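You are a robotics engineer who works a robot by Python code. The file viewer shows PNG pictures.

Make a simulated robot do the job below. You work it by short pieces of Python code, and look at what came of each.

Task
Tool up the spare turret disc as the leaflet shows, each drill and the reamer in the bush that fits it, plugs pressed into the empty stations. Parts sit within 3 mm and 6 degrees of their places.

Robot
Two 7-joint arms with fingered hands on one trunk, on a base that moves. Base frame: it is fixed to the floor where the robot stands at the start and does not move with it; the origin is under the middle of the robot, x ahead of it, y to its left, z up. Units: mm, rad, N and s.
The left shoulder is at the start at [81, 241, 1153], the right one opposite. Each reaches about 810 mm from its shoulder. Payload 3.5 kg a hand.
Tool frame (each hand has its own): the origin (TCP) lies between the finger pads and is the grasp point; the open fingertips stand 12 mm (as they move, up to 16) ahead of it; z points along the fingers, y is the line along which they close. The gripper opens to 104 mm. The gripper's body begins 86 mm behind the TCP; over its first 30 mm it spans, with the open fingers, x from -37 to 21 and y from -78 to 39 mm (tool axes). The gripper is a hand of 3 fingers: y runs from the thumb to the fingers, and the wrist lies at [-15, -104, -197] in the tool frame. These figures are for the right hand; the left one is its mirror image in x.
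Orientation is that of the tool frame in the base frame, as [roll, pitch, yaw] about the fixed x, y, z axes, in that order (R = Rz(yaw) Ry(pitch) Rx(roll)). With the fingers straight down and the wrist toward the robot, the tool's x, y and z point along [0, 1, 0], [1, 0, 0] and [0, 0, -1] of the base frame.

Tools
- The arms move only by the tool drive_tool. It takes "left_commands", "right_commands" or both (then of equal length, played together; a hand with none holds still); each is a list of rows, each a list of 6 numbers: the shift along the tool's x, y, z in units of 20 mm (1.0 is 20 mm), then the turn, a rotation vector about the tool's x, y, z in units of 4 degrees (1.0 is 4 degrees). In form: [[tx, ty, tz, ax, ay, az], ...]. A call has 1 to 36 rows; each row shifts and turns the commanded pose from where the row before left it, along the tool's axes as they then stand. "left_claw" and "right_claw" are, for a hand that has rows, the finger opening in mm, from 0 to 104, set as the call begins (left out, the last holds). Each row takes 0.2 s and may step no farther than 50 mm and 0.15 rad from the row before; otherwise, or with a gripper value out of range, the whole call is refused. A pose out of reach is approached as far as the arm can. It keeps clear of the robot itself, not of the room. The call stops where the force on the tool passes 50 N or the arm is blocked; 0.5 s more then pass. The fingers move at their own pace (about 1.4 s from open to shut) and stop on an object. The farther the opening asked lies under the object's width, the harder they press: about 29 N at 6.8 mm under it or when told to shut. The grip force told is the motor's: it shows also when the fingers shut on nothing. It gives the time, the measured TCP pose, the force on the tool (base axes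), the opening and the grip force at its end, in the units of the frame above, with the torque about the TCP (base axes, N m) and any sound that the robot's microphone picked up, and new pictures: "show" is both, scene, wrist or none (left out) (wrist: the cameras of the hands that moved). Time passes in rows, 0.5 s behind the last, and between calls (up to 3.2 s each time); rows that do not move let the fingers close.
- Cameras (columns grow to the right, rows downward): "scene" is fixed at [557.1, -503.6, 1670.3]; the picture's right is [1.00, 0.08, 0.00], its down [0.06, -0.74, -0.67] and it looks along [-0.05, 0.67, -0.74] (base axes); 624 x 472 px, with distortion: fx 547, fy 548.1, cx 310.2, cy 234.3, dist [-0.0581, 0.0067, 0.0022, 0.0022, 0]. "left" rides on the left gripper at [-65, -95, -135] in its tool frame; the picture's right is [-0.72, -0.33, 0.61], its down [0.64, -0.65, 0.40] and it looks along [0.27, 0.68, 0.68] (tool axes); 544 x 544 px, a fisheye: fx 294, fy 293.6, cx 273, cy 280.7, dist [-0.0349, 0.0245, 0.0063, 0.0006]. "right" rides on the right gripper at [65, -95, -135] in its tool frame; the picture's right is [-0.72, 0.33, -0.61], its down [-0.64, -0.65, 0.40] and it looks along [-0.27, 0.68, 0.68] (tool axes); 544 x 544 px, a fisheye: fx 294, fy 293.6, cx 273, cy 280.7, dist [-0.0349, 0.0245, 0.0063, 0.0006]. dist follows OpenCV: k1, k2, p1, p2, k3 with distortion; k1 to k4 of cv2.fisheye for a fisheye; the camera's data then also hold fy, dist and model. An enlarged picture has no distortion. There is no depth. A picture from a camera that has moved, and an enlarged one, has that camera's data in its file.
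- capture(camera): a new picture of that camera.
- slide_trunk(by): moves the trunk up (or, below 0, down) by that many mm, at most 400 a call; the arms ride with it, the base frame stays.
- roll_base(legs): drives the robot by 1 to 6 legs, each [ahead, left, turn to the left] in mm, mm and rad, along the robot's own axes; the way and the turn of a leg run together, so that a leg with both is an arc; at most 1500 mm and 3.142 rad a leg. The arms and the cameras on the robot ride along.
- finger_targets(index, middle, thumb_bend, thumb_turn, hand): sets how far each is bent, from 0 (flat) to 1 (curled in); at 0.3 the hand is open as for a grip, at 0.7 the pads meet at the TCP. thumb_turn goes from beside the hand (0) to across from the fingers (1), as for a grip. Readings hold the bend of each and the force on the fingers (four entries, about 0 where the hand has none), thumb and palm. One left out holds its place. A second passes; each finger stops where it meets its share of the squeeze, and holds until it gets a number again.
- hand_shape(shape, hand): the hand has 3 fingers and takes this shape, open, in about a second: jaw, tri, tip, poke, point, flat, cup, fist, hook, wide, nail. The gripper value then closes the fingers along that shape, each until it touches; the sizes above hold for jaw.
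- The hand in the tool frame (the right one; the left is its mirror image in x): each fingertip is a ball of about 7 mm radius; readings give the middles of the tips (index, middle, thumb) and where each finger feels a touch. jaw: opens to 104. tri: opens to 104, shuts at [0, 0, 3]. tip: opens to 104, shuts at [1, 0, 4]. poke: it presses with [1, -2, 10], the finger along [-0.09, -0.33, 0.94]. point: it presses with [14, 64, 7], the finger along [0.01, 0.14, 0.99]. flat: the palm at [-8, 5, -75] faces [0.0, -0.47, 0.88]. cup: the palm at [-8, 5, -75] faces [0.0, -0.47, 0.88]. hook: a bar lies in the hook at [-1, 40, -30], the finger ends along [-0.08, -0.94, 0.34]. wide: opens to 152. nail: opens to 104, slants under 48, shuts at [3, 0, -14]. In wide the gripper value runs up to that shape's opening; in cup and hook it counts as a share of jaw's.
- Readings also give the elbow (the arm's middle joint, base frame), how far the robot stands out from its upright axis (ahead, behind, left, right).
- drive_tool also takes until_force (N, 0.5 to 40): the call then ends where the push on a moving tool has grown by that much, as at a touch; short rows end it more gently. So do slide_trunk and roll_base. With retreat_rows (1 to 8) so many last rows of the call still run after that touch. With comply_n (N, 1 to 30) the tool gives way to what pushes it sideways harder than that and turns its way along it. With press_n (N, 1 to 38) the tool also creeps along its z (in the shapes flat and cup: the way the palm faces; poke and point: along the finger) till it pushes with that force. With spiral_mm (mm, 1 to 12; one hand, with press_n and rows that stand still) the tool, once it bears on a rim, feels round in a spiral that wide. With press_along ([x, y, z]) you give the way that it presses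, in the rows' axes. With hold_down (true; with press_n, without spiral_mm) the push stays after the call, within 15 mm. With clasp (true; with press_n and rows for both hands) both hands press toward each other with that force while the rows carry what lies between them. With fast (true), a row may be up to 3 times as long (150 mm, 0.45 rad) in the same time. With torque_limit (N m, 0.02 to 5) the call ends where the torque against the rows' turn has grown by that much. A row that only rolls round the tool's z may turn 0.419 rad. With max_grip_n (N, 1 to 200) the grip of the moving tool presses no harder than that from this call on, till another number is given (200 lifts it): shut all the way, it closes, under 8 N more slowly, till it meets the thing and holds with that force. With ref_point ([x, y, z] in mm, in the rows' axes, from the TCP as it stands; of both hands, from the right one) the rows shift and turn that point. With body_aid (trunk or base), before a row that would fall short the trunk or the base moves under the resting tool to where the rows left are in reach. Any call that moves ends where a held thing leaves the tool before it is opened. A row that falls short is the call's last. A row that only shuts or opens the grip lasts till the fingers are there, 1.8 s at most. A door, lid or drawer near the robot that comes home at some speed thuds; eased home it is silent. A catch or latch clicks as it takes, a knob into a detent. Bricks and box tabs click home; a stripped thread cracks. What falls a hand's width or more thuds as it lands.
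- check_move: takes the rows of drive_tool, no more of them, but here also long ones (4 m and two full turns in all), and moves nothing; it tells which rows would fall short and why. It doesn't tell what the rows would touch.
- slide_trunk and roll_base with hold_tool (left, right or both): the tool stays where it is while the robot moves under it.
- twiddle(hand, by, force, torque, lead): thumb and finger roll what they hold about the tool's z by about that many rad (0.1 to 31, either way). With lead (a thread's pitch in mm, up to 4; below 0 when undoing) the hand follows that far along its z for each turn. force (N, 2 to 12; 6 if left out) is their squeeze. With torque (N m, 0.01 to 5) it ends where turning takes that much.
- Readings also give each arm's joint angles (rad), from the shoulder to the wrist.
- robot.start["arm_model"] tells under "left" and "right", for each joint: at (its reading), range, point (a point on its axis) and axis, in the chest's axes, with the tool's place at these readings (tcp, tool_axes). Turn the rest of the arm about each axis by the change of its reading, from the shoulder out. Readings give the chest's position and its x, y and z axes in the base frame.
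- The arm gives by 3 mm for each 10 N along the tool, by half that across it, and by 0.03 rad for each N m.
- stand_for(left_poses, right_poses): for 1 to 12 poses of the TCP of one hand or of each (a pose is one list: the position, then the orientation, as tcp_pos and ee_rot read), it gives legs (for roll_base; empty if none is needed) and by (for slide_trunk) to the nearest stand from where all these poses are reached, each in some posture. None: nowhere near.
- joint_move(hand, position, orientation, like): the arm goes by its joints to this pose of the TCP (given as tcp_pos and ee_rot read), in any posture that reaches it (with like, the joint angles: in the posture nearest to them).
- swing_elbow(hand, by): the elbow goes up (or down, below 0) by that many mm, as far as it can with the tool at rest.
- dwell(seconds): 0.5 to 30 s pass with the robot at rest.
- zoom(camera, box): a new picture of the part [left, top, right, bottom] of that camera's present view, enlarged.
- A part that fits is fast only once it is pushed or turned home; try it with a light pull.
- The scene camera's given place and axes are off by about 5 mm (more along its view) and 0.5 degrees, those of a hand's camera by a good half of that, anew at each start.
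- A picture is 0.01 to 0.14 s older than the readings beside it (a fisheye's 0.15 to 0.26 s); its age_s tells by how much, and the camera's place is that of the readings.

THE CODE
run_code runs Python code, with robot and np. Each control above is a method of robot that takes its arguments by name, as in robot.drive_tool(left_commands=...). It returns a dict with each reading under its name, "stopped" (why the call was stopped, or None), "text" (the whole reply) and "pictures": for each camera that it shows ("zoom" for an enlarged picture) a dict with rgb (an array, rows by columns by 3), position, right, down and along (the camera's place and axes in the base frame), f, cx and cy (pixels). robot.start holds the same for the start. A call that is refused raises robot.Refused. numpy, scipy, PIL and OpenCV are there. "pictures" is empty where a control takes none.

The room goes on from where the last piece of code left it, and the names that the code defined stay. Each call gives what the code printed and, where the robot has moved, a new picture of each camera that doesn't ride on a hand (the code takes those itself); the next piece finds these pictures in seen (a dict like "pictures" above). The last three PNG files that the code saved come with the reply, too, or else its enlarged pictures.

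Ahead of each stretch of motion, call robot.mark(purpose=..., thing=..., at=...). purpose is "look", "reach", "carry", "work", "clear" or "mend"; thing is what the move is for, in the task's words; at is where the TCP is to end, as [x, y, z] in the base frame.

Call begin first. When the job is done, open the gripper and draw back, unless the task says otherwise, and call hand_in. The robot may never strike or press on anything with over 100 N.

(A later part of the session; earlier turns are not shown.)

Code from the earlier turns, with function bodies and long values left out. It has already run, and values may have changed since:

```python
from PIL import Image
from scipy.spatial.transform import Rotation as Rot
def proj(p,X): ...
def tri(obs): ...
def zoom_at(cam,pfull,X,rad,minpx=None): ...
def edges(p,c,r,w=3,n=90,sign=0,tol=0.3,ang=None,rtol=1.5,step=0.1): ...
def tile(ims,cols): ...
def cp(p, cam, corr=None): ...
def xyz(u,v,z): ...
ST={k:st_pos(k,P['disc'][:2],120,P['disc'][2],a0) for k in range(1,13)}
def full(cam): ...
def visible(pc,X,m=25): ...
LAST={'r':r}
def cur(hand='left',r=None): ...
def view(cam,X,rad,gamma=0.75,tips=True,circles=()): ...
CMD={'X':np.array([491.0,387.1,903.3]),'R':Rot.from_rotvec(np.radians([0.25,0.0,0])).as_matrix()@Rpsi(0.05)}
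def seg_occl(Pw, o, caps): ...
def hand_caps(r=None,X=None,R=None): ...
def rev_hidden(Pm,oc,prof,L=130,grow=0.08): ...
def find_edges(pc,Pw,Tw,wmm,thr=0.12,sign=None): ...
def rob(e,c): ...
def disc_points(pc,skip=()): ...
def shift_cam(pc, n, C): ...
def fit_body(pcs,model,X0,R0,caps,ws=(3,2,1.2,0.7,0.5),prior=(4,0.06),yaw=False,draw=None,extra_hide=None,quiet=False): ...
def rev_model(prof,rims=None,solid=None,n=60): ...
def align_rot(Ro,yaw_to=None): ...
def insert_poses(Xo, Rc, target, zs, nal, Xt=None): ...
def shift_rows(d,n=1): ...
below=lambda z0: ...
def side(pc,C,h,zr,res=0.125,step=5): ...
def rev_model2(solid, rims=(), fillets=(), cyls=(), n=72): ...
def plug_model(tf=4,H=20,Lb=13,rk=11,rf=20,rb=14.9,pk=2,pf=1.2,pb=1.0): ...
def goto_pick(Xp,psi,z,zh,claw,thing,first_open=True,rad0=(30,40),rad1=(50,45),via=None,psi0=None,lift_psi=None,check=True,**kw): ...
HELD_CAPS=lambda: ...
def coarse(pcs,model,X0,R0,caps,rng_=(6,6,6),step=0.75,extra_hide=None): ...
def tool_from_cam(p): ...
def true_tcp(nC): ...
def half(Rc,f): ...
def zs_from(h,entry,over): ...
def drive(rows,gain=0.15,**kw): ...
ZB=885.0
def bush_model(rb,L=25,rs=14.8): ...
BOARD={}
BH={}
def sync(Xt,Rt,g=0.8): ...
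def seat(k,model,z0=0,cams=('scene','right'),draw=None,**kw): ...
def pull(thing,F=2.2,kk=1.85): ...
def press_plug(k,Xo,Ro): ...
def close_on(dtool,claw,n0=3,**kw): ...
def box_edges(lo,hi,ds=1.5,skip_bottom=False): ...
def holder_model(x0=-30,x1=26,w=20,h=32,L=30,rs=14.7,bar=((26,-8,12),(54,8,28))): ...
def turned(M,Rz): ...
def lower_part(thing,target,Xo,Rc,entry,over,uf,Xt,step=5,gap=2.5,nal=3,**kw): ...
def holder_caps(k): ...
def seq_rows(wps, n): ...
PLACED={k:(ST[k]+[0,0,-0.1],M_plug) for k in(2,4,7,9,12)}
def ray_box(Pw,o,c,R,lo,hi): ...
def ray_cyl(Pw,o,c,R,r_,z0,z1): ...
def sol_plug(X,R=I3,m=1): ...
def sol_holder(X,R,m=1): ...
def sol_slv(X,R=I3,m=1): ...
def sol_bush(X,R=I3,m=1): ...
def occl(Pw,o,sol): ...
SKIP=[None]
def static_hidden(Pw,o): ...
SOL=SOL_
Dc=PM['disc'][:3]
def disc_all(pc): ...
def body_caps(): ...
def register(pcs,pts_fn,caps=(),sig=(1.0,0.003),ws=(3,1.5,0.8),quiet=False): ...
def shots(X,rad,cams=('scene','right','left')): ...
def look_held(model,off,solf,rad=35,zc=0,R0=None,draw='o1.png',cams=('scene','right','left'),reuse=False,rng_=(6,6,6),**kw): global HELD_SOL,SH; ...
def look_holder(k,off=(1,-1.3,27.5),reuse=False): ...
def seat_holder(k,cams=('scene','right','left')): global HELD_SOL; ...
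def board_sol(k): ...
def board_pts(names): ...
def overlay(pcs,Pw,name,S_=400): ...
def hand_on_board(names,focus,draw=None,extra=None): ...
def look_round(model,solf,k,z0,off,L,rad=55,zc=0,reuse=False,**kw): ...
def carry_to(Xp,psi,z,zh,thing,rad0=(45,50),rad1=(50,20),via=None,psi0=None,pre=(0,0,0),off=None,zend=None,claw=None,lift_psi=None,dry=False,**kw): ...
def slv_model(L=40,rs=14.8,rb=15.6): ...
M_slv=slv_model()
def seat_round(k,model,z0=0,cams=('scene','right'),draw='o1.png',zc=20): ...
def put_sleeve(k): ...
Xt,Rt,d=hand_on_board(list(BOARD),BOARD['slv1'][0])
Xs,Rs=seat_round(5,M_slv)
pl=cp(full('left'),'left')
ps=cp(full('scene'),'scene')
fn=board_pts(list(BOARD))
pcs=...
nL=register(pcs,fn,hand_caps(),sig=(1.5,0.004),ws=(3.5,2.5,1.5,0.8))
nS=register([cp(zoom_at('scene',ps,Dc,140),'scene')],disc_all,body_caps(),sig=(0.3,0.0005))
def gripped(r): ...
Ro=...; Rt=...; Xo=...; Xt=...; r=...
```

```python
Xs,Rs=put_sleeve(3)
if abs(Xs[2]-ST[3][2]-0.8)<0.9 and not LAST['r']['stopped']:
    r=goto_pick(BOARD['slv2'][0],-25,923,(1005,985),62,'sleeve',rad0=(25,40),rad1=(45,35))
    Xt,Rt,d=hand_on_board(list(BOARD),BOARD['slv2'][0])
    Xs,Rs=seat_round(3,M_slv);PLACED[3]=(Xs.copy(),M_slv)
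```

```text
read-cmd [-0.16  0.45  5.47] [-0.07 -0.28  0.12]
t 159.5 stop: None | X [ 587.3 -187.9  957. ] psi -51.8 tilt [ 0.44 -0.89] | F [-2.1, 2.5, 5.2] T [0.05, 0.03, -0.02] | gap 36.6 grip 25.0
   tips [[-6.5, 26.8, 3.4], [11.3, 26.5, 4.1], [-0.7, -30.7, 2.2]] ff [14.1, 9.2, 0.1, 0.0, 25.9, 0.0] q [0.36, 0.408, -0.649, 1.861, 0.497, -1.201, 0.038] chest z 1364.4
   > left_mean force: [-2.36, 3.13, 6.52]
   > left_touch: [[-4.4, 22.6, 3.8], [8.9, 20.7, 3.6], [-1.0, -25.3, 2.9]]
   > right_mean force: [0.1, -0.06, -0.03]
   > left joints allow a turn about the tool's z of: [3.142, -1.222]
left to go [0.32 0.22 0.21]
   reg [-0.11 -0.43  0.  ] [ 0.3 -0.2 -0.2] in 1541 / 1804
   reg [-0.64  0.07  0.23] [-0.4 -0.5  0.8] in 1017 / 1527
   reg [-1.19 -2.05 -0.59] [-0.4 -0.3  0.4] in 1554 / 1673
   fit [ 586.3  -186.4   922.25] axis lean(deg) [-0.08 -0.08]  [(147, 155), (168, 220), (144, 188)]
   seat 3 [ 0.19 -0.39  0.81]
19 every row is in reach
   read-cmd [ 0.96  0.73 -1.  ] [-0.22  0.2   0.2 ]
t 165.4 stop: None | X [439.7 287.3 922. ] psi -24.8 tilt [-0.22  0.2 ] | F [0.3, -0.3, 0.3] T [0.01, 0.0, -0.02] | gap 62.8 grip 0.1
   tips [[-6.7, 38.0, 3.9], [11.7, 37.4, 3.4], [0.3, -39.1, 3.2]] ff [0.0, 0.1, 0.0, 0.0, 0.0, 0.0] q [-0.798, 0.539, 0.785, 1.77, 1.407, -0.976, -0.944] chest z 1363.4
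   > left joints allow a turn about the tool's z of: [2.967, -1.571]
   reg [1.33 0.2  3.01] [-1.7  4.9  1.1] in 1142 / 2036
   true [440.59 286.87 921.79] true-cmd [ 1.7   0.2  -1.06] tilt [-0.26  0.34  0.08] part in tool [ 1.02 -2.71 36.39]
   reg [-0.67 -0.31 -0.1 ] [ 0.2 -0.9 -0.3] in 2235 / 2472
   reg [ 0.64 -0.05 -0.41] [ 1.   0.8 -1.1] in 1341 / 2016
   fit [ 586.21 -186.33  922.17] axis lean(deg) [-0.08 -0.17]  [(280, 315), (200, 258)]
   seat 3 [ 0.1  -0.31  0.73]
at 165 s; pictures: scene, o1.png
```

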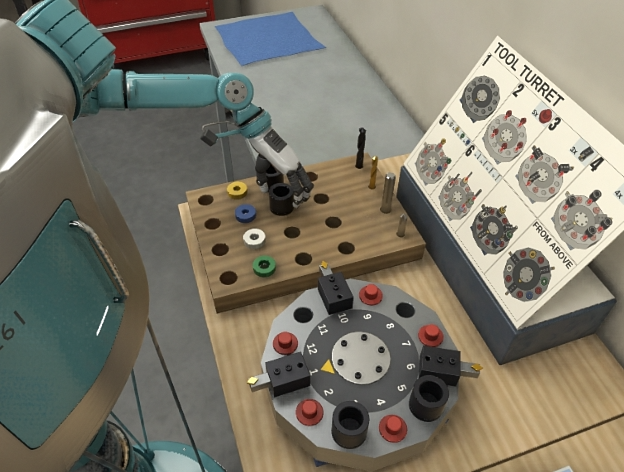

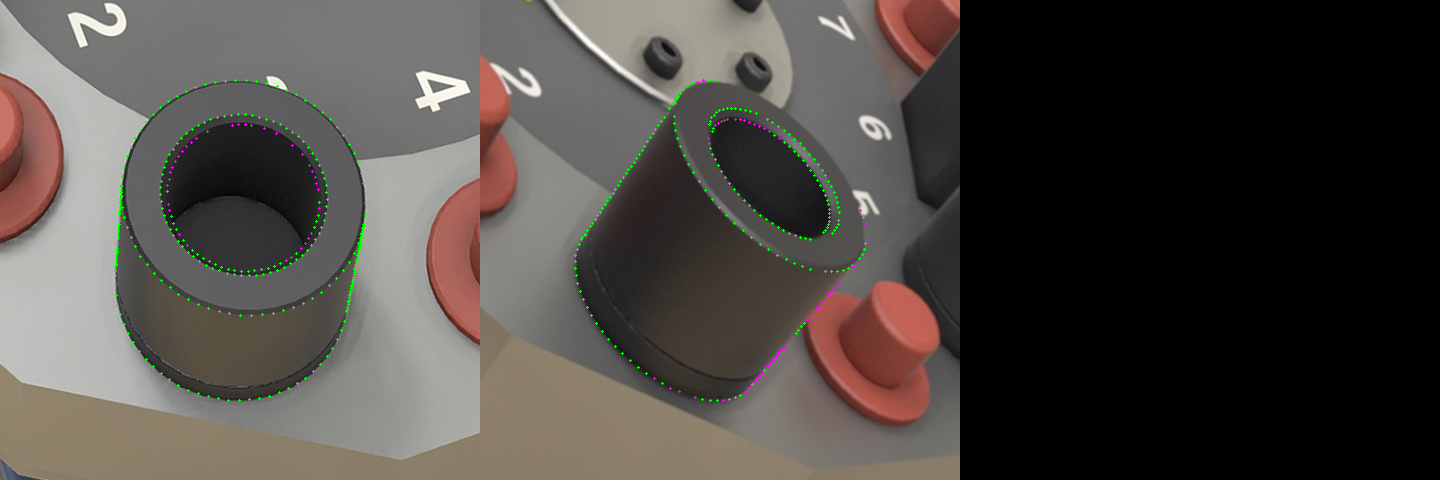

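```python
sync(Xt,Rt)
r=close_on(d-[1.4,-2.1,36.3],31);BOARD.pop('slv2')
if gripped(r):
    r=carry_to(ST[8],-25,1007,(1035,1032),'sleeve',rad0=(55,45),rad1=(40,24),zend=958,off=(0.8,-2.2,0),pre=(1,0,0))
    Xo,Ro,Xt,Rt=look_round(M_slv,sol_slv,8,0,(0.8,-2.2,36),40)
```

```text
read-cmd [-1.63 -1.94  1.09] [-0.06  0.    0.25]
t 166.9 stop: None | X [437.9 284.8 923. ] psi -24.7 tilt [-0.22  0.2 ] | F [1.5, -0.3, 0.0] T [0.02, 0.01, 0.01] | gap 37.9 grip 20.0
   tips [[-6.3, 26.7, 3.6], [11.0, 27.5, 4.7], [0.1, -30.2, 3.3]] ff [14.0, 8.0, 0.0, 0.0, 20.1, 0.0] q [-0.801, 0.536, 0.787, 1.78, 1.403, -0.976, -0.937] chest z 1363.4
   > left_mean force: [0.56, -0.83, 0.1]
   > left_touch: [[-6.0, 22.9, 4.1], [10.4, 22.7, 4.5], [1.8, -25.4, 3.2]]
   > right_mean force: [-0.17, -0.04, -0.03]
   > left joints allow a turn about the tool's z of: [2.967, -1.571]
15 every row is in reach
   read-cmd [-1.61 -0.73  1.2 ] [ 0.17 -0.18 -0.37]
t 170.4 stop: None | X [ 675.1   26.1 1008.2] psi -25.4 tilt [ 0.17 -0.18] | F [0.4, -1.2, -6.6] T [-0.02, -0.02, -0.01] | gap 36.9 grip 25.2
   tips [[-6.2, 26.1, 4.3], [11.1, 26.9, 4.3], [0.1, -30.2, 3.3]] ff [15.3, 9.6, 0.0, 0.0, 24.0, 0.1] q [0.257, 0.742, -0.218, 1.859, 0.71, -1.208, 0.141] chest z 1364.3
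   > left_touch: [[-4.8, 22.7, 4.0], [11.7, 22.9, 3.9], [1.1, -26.1, 2.3]]
   > left joints allow a turn about the tool's z of: [2.967, -3.665]
   reg [ 0.03 -1.2  -0.42] [ 1.2 -0.5  0.6] in 2349 / 2655
   reg [ 0.55  0.08 -0.04] [-0.1  0.7  0.6] in 1252 / 2093
   reg [-0.31 -1.45 -1.02] [ 1.8  2.2 -1.5] in 3053 / 3310
   fit [674.74  28.53 970.87] axis lean(deg) [0.26 1.89]  [(229, 285), (113, 167), (137, 178)]
   bottom to hole [-0.5   1.27 -9.45] true-cmd [-0.51 -1.36 -0.02] part in tool [ 2.2  -2.42 36.3 ]
at 170 s; pictures: scene, o1.png
```

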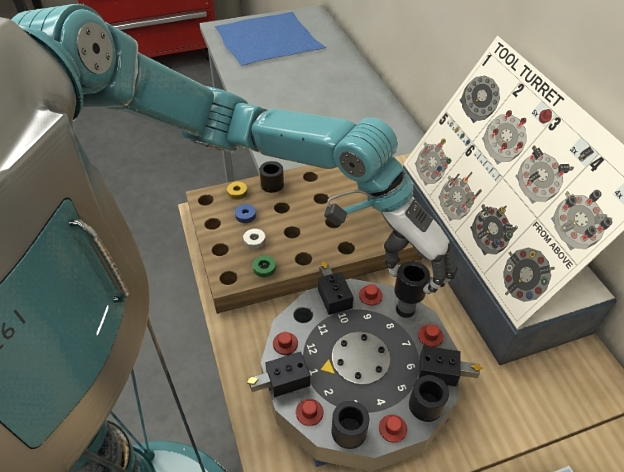

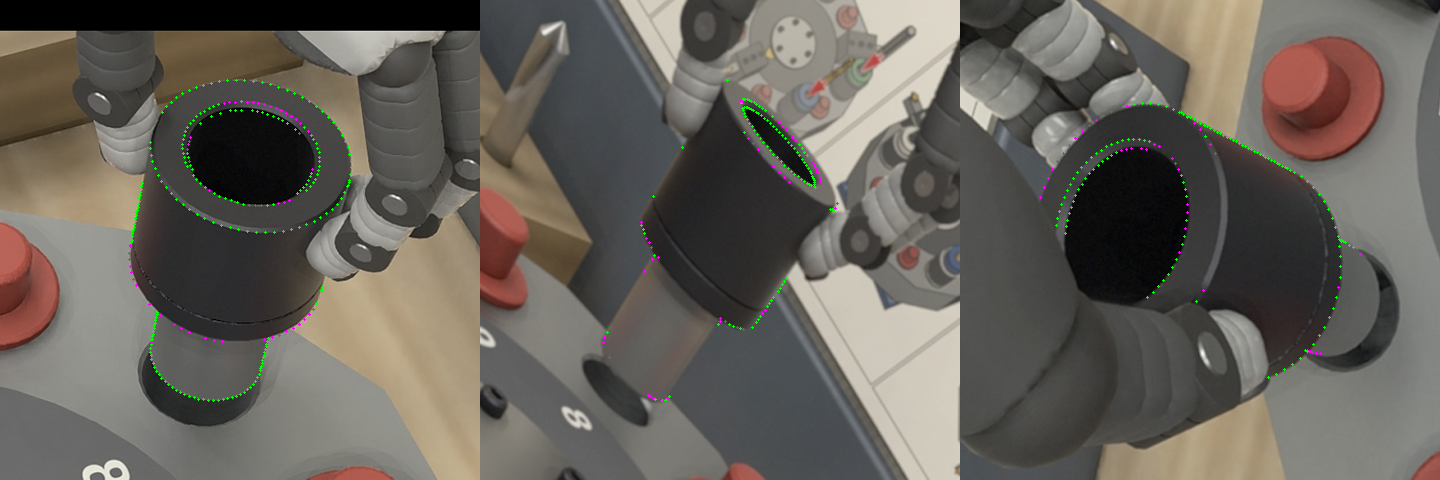

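```python
Xs,Rs=put_sleeve(8)
if abs(Xs[2]-ST[8][2]-0.8)<0.9 and not LAST['r']['stopped']:
    r=goto_pick(BOARD['slv3'][0],-40,923,(1000,980),62,'sleeve',rad0=(22,40),rad1=(45,35))
    Xt,Rt,d=hand_on_board(list(BOARD),BOARD['slv3'][0])
    Xs,Rs=seat_round(8,M_slv);PLACED[8]=(Xs.copy(),M_slv)
```

```text
read-cmd [-0.61  0.01  6.89] [-0.14 -0.29 -0.16]
t 174.2 stop: None | X [674.6  24.4 959.5] psi -25.3 tilt [ 1.87 -0.59] | F [-1.6, 0.4, 4.4] T [0.03, 0.04, 0.0] | gap 37.4 grip 26.5
   tips [[-6.2, 26.1, 4.3], [11.1, 26.9, 4.3], [0.1, -30.2, 3.3]] ff [15.4, 9.4, 0.0, 0.1, 26.1, 0.0] q [0.22, 0.691, -0.272, 1.763, 0.618, -1.091, 0.112] chest z 1365.3
   > left_mean force: [-1.67, 0.93, 4.83]
   > left_touch: [[-5.0, 21.2, 4.4], [9.7, 22.4, 4.3], [1.6, -26.1, 2.8]]
   > right_mean force: [-0.02, 0.56, -0.53]
   > left joints allow a turn about the tool's z of: [2.269, -3.142]
left to go [-0.33  0.13  1.87]
   reg [ 0.14 -1.14 -0.45] [ 1.2 -0.4  0.6] in 2442 / 2714
   reg [-1.   -0.33 -0.08] [ 0.4 -1.   0. ] in 1411 / 2277
   reg [ 0.45 -1.76 -1.51] [ 1.4  2.  -0.2] in 2726 / 2984
   fit [674.18  28.81 922.13] axis lean(deg) [-0.11 -0.19]  [(187, 243), (121, 167), (148, 176)]
   seat 8 [0.12 0.33 0.69]
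17 every row is in reach
   read-cmd [ 0.33 -1.15 -0.1 ] [ 0.04 -0.22  0.02]
t 179.8 stop: None | X [410.7 351.8 922.9] psi -40.0 tilt [ 0.04 -0.22] | F [0.5, -0.3, -0.1] T [0.01, 0.0, 0.0] | gap 61.9 grip 0.1
   tips [[-5.8, 38.0, 3.7], [10.6, 37.5, 4.6], [-0.1, -39.0, 2.8]] ff [0.0, 0.1, 0.1, 0.0, 0.1, 0.1] q [-0.773, 0.658, 0.876, 1.435, 1.667, -1.213, -1.456] chest z 1363.6
   > left joints allow a turn about the tool's z of: [2.269, -5.411]
   reg [-0.63 -2.59  2.68] [3.7 5.8 2.6] in 987 / 1623
   true [409.58 351.44 924.84] true-cmd [-0.84 -1.34  1.86] tilt [0.18 0.19 0.09] part in tool [ 3.44 -1.5  39.45]
   reg [ 0.24 -1.16 -0.55] [ 1.2 -0.3  0.7] in 2436 / 2739
   reg [ 0.27 -0.15  0.41] [-0.6  0.4 -0.3] in 1478 / 2334
   fit [674.2   28.65 922.13] axis lean(deg) [-0.11 -0.2 ]  [(249, 304), (133, 204)]
   seat 8 [0.14 0.17 0.69]
at 180 s; pictures: scene, o1.png
```

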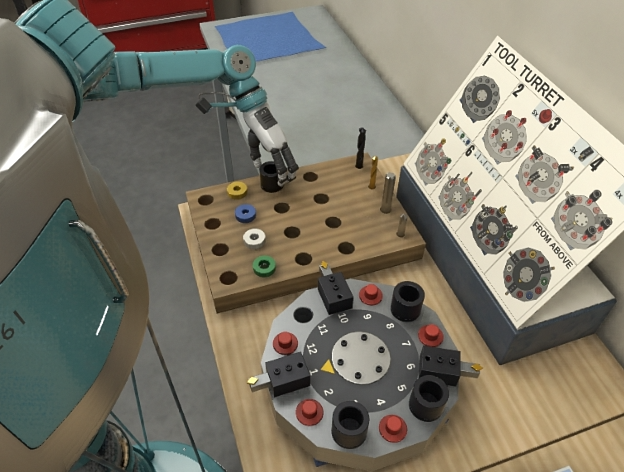

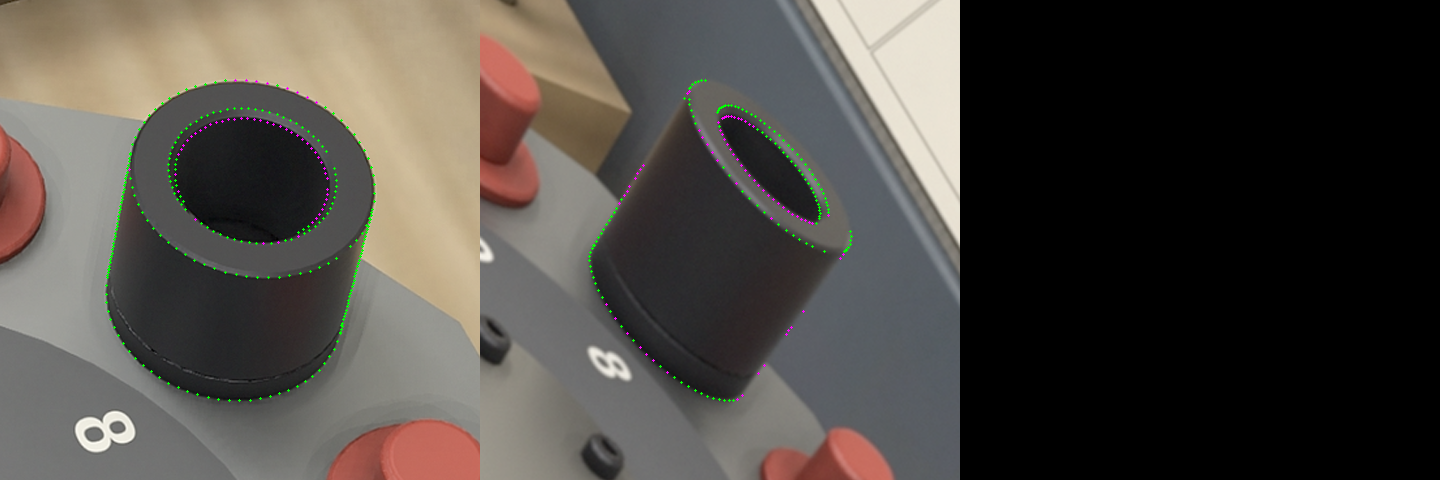

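```python
sync(Xt,Rt)
r=close_on(d-[1.4,-2.1,36.5],31);BOARD.pop('slv3')
if gripped(r):
    r=carry_to(ST[11],-70,1007,(1025,1025),'sleeve',rad0=(50,45),rad1=(35,18),zend=958,off=(1.4,-2.2,0))
    Xo,Ro,Xt,Rt=look_round(M_slv,sol_slv,11,0,(1.4,-2.2,36),40)
```

```text
read-cmd [-0.52 -0.19 -0.62] [-0.03 -0.16  0.15]
t 181.1 stop: None | X [411.  352.7 920.9] psi -39.8 tilt [ 0.07 -0.1 ] | F [-0.7, -0.2, -0.3] T [0.01, -0.01, -0.02] | gap 38.3 grip 28.9
   tips [[-5.6, 26.7, 4.2], [11.6, 27.5, 3.7], [0.0, -29.5, 3.3]] ff [17.8, 9.3, 0.1, 0.0, 27.4, 0.0] q [-0.764, 0.661, 0.867, 1.419, 1.665, -1.211, -1.463] chest z 1363.5
   > left_mean force: [0.02, -0.2, 0.17]
   > left_touch: [[-5.5, 23.7, 4.4], [10.7, 23.4, 3.9], [-0.3, -25.2, 3.0]]
   > right_mean force: [0.32, 0.06, -0.03]
   > left joints allow a turn about the tool's z of: [2.094, -5.411]
14 every row is in reach
   read-cmd [-1.02  1.12 -0.3 ] [ 0.29 -0.2  -0.  ]
t 184.4 stop: None | X [ 504.3    4.3 1006.7] psi -70.0 tilt [ 0.29 -0.2 ] | F [-0.7, 0.3, -6.9] T [0.0, 0.02, 0.01] | gap 36.5 grip 22.9
   tips [[-7.4, 26.7, 3.8], [11.3, 27.0, 3.9], [0.0, -29.5, 3.3]] ff [14.2, 8.2, 0.0, 0.1, 21.3, 0.0] q [-0.222, 0.831, 0.04, 2.231, 1.173, -1.243, -0.574] chest z 1366.3
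   > left_touch: [[-5.5, 23.2, 3.4], [9.0, 23.3, 3.7], [0.4, -25.0, 2.3]]
   > left joints allow a turn about the tool's z of: [3.491, -1.047]
   reg [ 0.26 -0.86 -0.09] [ 0.7 -0.   0.3] in 2426 / 2775
   reg [0.05 0.16 0.2 ] [-0.3  0.6 -0.3] in 1142 / 2155
   reg [-0.52 -1.    1.01] [ 2.7  1.4 -1.7] in 1890 / 2060
   fit [504.59   5.21 970.99] axis lean(deg) [ 0.57 -0.36]  [(60, 88), (158, 189), (153, 205)]
   bottom to hole [ 1.69  0.26 -9.55] true-cmd [-1.64 -0.93 -1.01] part in tool [ 1.8  -2.15 34.97]
at 184 s; pictures: scene, o1.png
```

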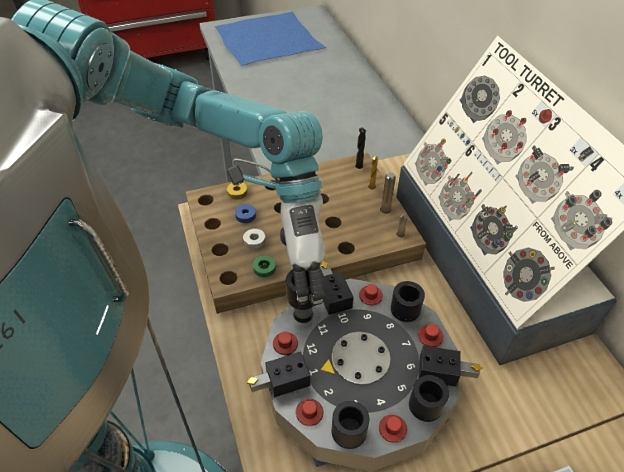

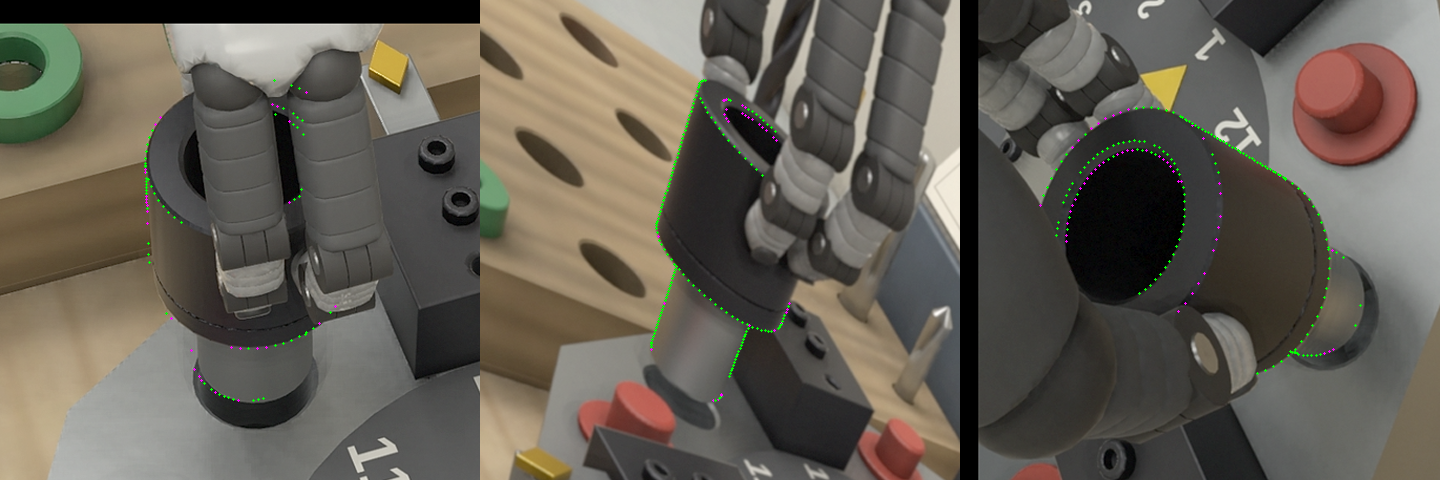

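```python
Xs,Rs=put_sleeve(11)
if abs(Xs[2]-ST[11][2]-0.8)<0.9 and not LAST['r']['stopped']:
    GOFF=np.array([1.8,-2.0,0])
    r=goto_pick(BOARD['green'][0],-58,901,(1000,985),54,'green bush',rad0=(22,35),rad1=(45,55))
    Xt,Rt,d=hand_on_board(list(BOARD),BOARD['green'][0],draw='o2.png')
    Xs,Rs=seat_round(11,M_slv);PLACED[11]=(Xs.copy(),M_slv)
```

```text
read-cmd [1.69 2.16 5.3 ] [ 0.   -0.21  0.07]
t 188.4 stop: None | X [506.5   5.5 956.9] psi -70.0 tilt [-0.21 -0.87] | F [-2.0, 0.8, 7.0] T [0.12, 0.04, 0.06] | gap 37.1 grip 25.9
   tips [[-5.2, 26.3, 4.5], [11.3, 27.0, 3.9], [-0.3, -29.2, 3.1]] ff [16.4, 9.9, 0.0, 0.0, 26.7, 0.0] q [-0.25, 0.773, -0.03, 2.107, 1.122, -1.133, -0.7] chest z 1364.8
   > left_mean force: [-2.49, 1.57, 7.6]
   > left_touch: [[-4.2, 23.2, 4.3], [9.1, 23.4, 3.6], [-0.4, -25.5, 3.0]]
   > right_mean force: [-0.2, -0.09, -0.21]
   > left joints allow a turn about the tool's z of: [3.84, -1.396]
left to go [2.11 2.28 0.5 ]
   reg [ 0.45 -0.89  0.02] [0.7 0.2 0.3] in 2469 / 2872
   reg [-0.64 -0.36 -0.33] [ 0.5 -1.2  0.4] in 1170 / 2176
   reg [-2.04 -0.96  0.07] [ 1.7 -0.  -0.3] in 1832 / 1952
   fit [506.38   5.96 922.17] axis lean(deg) [-0.07 -0.08]  [(97, 110), (80, 121), (153, 193)]
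   seat 11 [0.5  0.24 0.73]
11 every row is in reach
   read-cmd [2.08 2.98 0.2 ] [-0.19 -0.19  0.14]
t 193.2 stop: None | X [425.4 126.9 901.2] psi -57.9 tilt [-0.19 -0.19] | F [-0.4, 0.0, 0.4] T [0.0, -0.01, -0.02] | gap 54.1 grip 0.0
   tips [[-6.3, 34.3, 4.0], [10.9, 34.3, 3.5], [-0.4, -34.8, 3.2]] ff [0.0, 0.0, 0.0, 0.1, 0.1, 0.0] q [-0.777, 0.613, 0.4, 2.012, 1.309, -0.962, -1.089] chest z 1366.3
   > left joints allow a turn about the tool's z of: [4.014, -1.047]
   reg [-1.18 -1.82 -1.63] [ 1.9 -1.4  2.1] in 248 / 458
   true [424.53 124.14 898.78] true-cmd [ 0.89 -0.23 -2.25] tilt [-0.22 -0.3   0.06] part in tool [ 0.63 -2.54 13.36]
   reg [ 0.48 -0.9   0.02] [0.7 0.3 0.3] in 2498 / 2884
   reg [0.85 0.2  0.02] [-0.1  0.6  0.4] in 1181 / 2136
   fit [506.37   5.77 922.34] axis lean(deg) [-0.04 -0.03]  [(253, 299), (178, 216)]
   seat 11 [0.48 0.05 0.9 ]
at 193 s; pictures: scene, o2.png, o1.png
```

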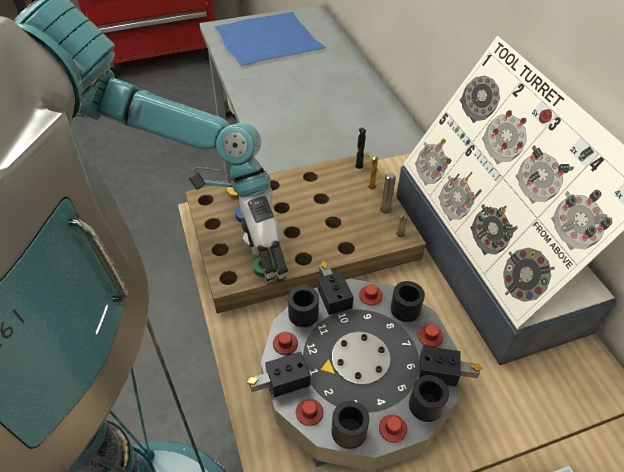

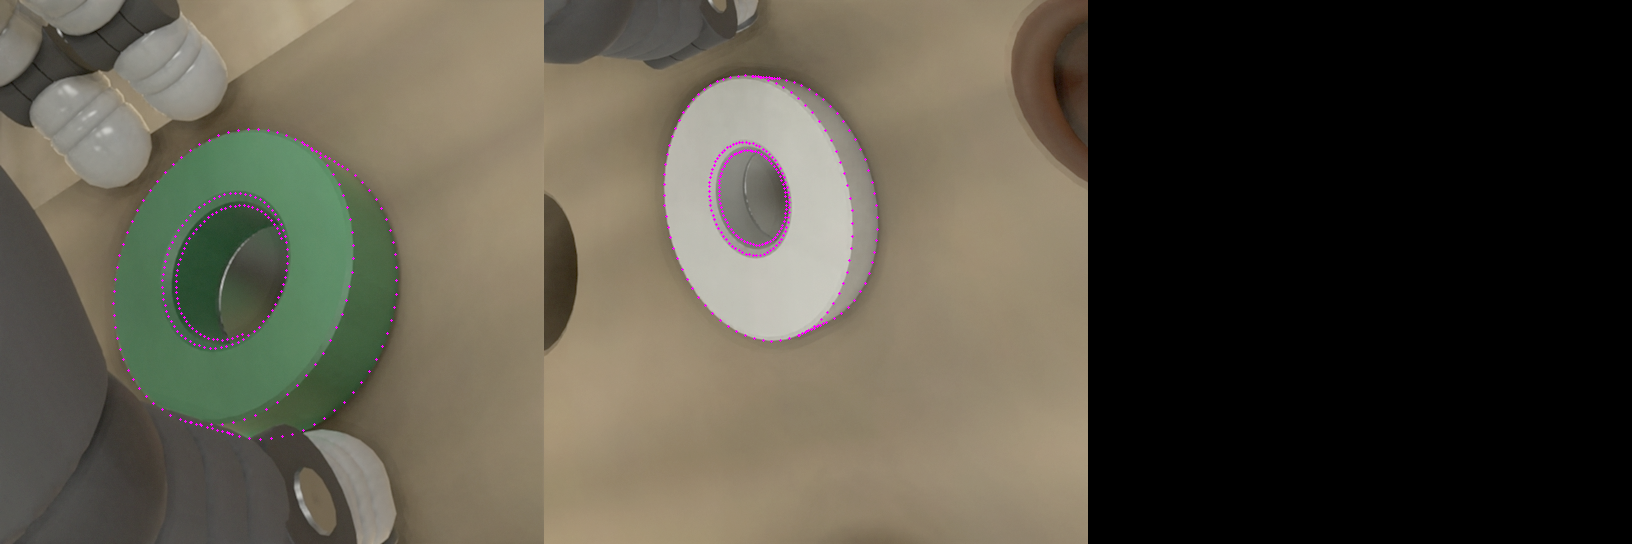

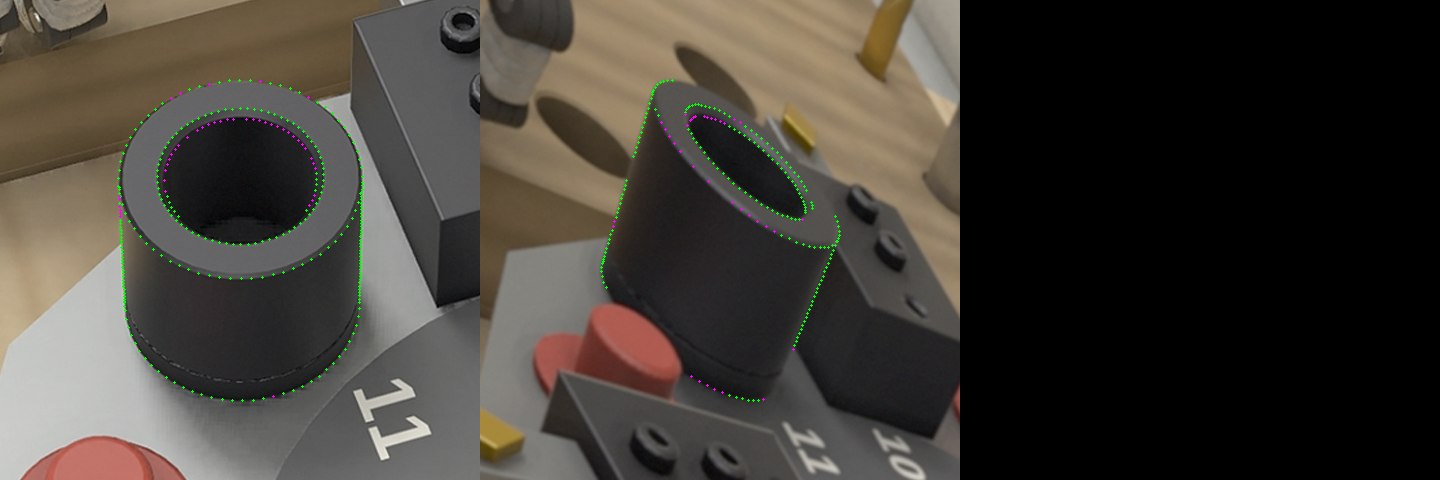

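```python
BORE={'green':10.0,'white':8.0,'yellow':7.0,'blue':5.9};LBUSH=32
def bush_model(rb,L=32,rs=14.8):
    solid=[(rb,10.6),(rb+1.4,12),(20.4,12),(21,11.4),(21,-0.3),(rs,-0.3),(rs,-L+1),(rs-1,-L),(rb,-L)]
    return rev_model2(solid,rims=[(rb+1.4,12),(rb,10.6),(21,11.4),(21,-0.3),(rs,-L+1)],cyls=[(21,0,11.4),(rs,0,-L+1)])
for k in BORE:BOARD[k]=(BOARD[k][0],bush_model(BORE[k]))
HOLES=[xyz(u,72*i,883.6) for u in(0,144,230) for i in range(4)]
_bp=board_pts
def board_all(names):
    def f(pc):
        o=pc['position'];A=np.linspace(0,2*np.pi,48,endpoint=False);U=np.c_[np.cos(A),np.sin(A),0*A];Tn=np.c_[-np.sin(A),np.cos(A),0*A];Pw=[];Tw=[]
        for h in HOLES:
            v=(o-h)[:2];v/=np.linalg.norm(v);m=U[:,:2]@v<0.3;Pw.append((h+15.85*U)[m]);Tw.append(Tn[m])
        Pw=np.concatenate(Pw);Tw=np.concatenate(Tw);m=~occl(Pw,o,[s for j in BOARD for s in board_sol(j)]);Pw,Tw=Pw[m],Tw[m]
        if names:a,b=_bp(names)(pc);Pw=np.r_[Pw,a];Tw=np.r_[Tw,b]
        return Pw,Tw
    return f
def left_on_board(names,focus,draw=None):
    pl=cp(full('left'),'left');pcs=[]
    for k in names:
        if visible(pl,BOARD[k][0],15):pcs.append(cp(zoom_at('left',pl,BOARD[k][0]+[0,0,BH[k][1]*0.6],BH[k][0]+12),'left'))
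    for h in HOLES:
        if visible(pl,h,20) and not seg_occl(h[None],pl['position'],hand_caps())[0] and np.linalg.norm((h-focus)[:2])<240:pcs.append(cp(zoom_at('left',pl,h,24),'left'))
    fn=board_all(names);n,C=register(pcs,fn,hand_caps(),sig=(1.5,0.004),ws=(5,3.5,2.5,1.5,0.8))
    if draw:overlay([shift_cam(p,n,C) for p in pcs[:6]],fn(pcs[0])[0],draw)
    return n,C
def hand_on_board(names,focus,draw=None):
    LAST['nL']=left_on_board(names,focus,draw);Xt,Rt=true_tcp(LAST['nL'])
    d=Rt.T@(np.array(focus)-Xt);print('   true',Xt,'true-cmd',Xt-CMD['X'],'tilt',np.degrees(Rot.from_matrix(Rt@CMD['R'].T).as_rotvec()),'part in tool',d);return Xt,Rt,d
Xt,Rt,d=hand_on_board(list(BOARD),BOARD['green'][0],draw='o1.png')
v=view('right',BOARD['green'][0]+[0,0,10],45,tips=False);Image.fromarray(v[1]).save('o2.png')
```

```text
reg [-1.24 -1.82 -1.5 ] [ 2.4 -1.2  1.5] in 543 / 623
   true [424.42 124.14 898.87] true-cmd [ 0.78 -0.23 -2.16] tilt [-0.19 -0.29  0.03] part in tool [ 0.72 -2.48 13.46]
at 193 s; pictures: o1.png, o2.png
```

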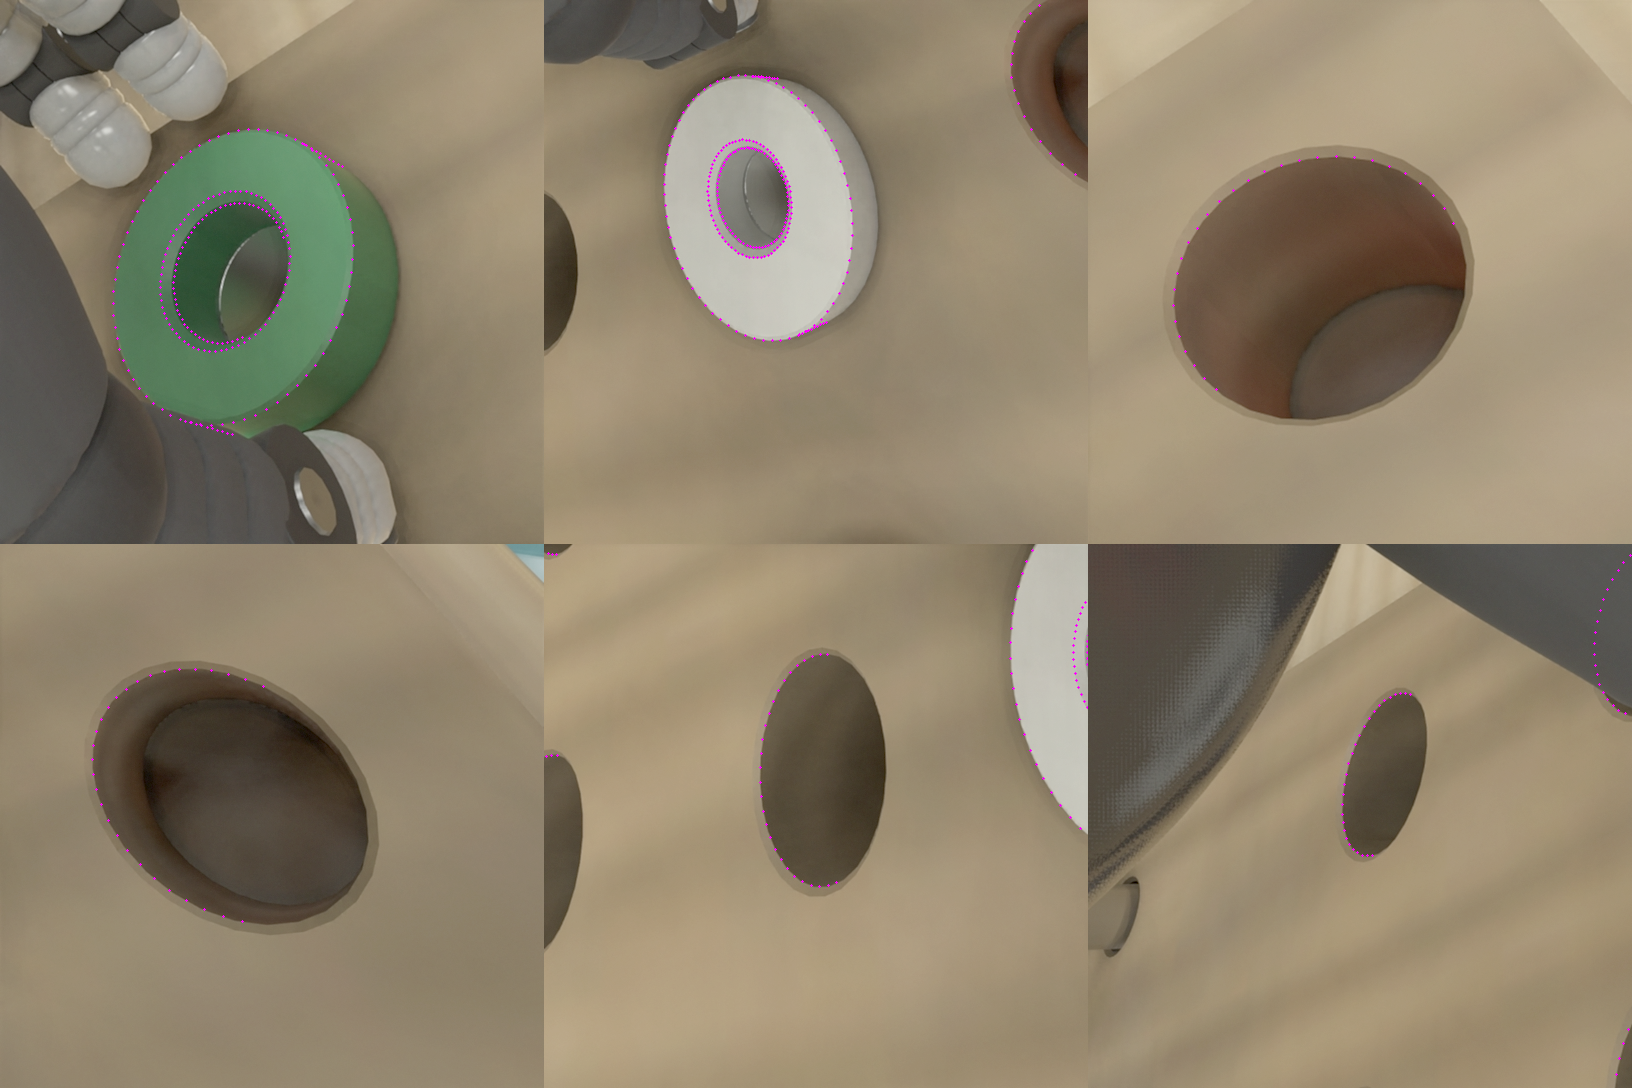

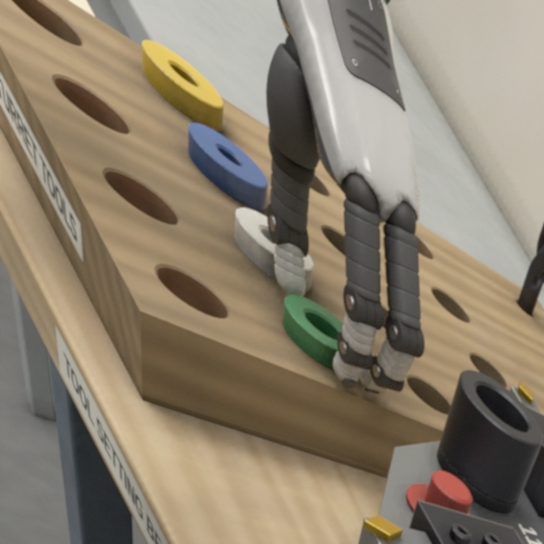

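```python
sync(Xt,Rt,0.9)
r=close_on(d-[1.6,-2.1,11.8],25)
V=[view(c,BOARD['green'][0]+[0,0,10],35,tips=False) for c in('scene','left','right')]
Image.fromarray(tile([v[1] for v in V],3)).save('o1.png')
```

```text
read-cmd [-0.6   1.29  2.17] [-0.07 -0.01  0.11]
t 194.5 stop: None | X [422.8 125.3 899.6] psi -57.9 tilt [-0.19 -0.19] | F [-0.5, 0.3, 0.6] T [0.01, -0.02, -0.02] | gap 30.3 grip 27.1
   tips [[-7.3, 22.9, 4.0], [12.1, 22.7, 4.3], [0.3, -24.6, 3.2]] ff [17.6, 8.4, 0.1, 0.0, 28.0, 0.1] q [-0.777, 0.611, 0.396, 2.011, 1.307, -0.958, -1.093] chest z 1366.3
   > left_mean force: [0.22, -0.09, 0.29]
   > left_touch: [[-4.6, 18.7, 3.8], [9.8, 18.5, 4.3], [-0.9, -19.7, 3.0]]
   > right_mean force: [0.28, -0.04, 0.11]
   > left joints allow a turn about the tool's z of: [4.014, -1.047]
at 195 s; pictures: scene, o1.png
```

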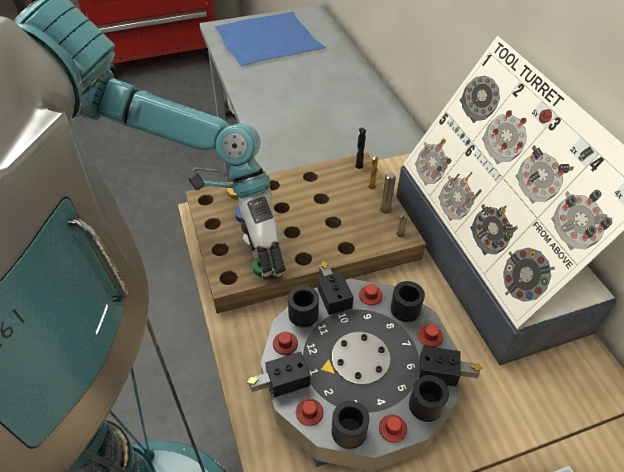

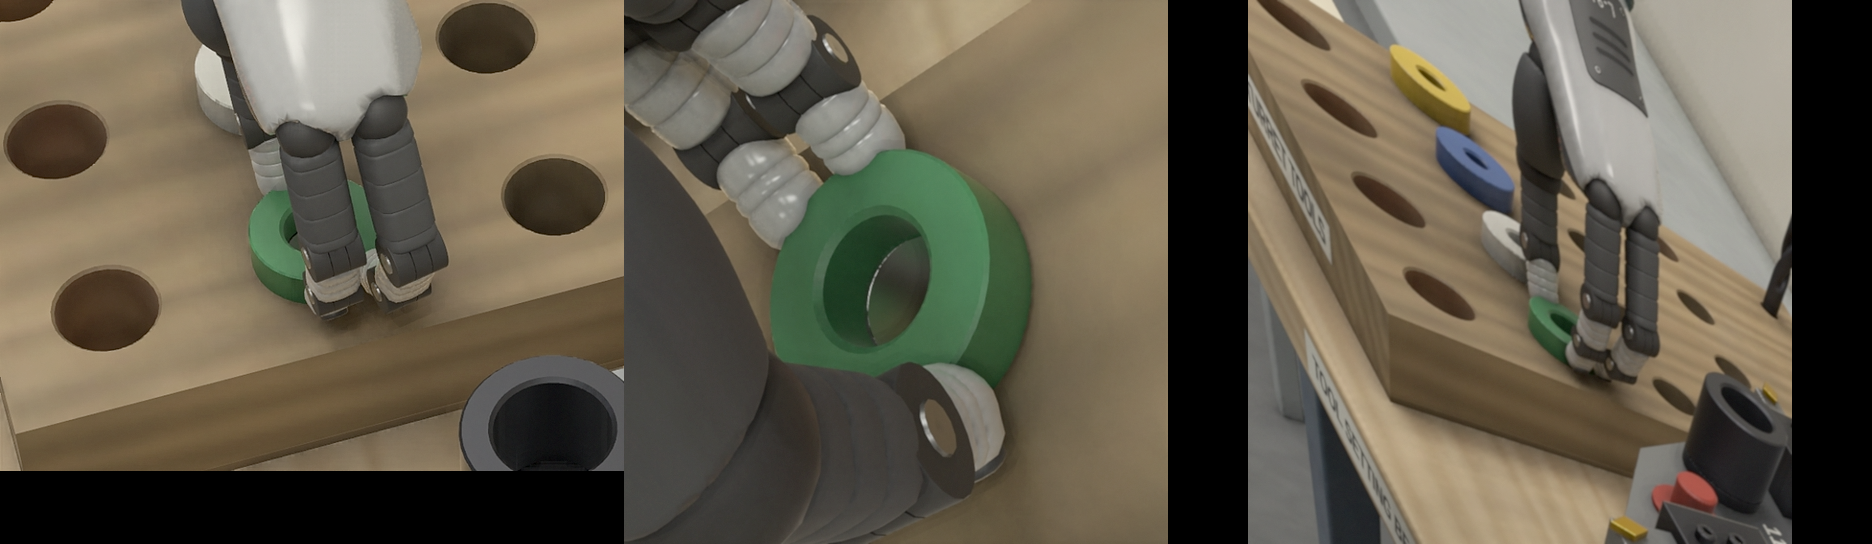

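```python
def clearance(ps,L,rad,skip=()):
    # least height of the carried part's end (L under the TCP) over what stands near its path
    tops={k:(ST[k],{2:20,4:20,7:20,9:20,12:20,1:37,6:37,10:37}.get(k,TOP.get(k,46)),{1:45,6:45,10:45}.get(k,25)) for k in range(1,13) if k not in skip};out={}
    for (a,_),(b,_2) in zip(ps[:-1],ps[1:]):
        for p in np.linspace(a,b,8):
            for k,(c,h,r_) in tops.items():
                if np.linalg.norm((p-c)[:2])<r_+rad+6:out[k]=min(out.get(k,999),round(float(p[2]-L-c[2]-h),1))
    return out
TOP={}
BOARD.pop('green');HOLES.append(xyz(68,0,883.6))
kw=dict(rad0=(75,50),rad1=(40,10),zend=980,off=(1.6,-2.1,0))
ps=carry_to(ST[5],-37,1027,(1035,1038),'green bush',dry=True,**kw);print(clearance(ps,52,15))
if min(clearance(ps,52,15).values())>4:
    r=carry_to(ST[5],-37,1027,(1035,1038),'green bush',**kw)
    X,R=cur();X0=X+R@np.array([1.6,-2.1,11]);HELD_SOL=sol_bush(X0,m=4);SH=shots(X0-[0,0,15],45);HELD_SOL=[]
    Image.fromarray(tile([(255*(SH[c]['rgb']/255.)**0.7).astype(np.uint8) for c in('scene','right','left')],3)).save('o1.png')
    Image.fromarray(side(SH['right'],X0,45,(950,1045),0.16)).save('o2.png')
```

```text
16 every row is in reach
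{10: 25.3, 11: 16.4, 6: 16.6, 5: 7.6}
16 every row is in reach
   read-cmd [1.37 1.03 0.8 ] [ 0.16 -0.17 -0.06]
t 198.2 stop: None | X [ 698.9 -141.2 1027.8] psi -37.1 tilt [ 0.16 -0.17] | F [-0.5, 0.5, -2.0] T [-0.02, 0.01, 0.04] | gap 30.0 grip 21.9
   tips [[-5.8, 21.5, 3.7], [11.6, 22.5, 4.5], [0.1, -25.6, 2.9]] ff [14.7, 8.9, 0.1, 0.0, 21.0, 0.0] q [0.604, 0.407, -0.511, 1.674, 0.565, -1.323, 0.113] chest z 1365.8
   > left_touch: [[-4.6, 19.0, 3.9], [9.1, 17.6, 3.8], [0.0, -21.5, 3.1]]
   > left joints allow a turn about the tool's z of: [1.571, -2.443]
   reg [-0.06 -0.72 -0.56] [ 0.8 -0.6  0.4] in 2237 / 2644
   reg [-0.11  0.22  0.1 ] [-0.6 -0.1 -0.3] in 1372 / 2439
   reg [0.61 0.26 1.5 ] [ 1.8  2.5 -0.4] in 3040 / 3361
at 198 s; pictures: scene, o1.png, o2.png
```

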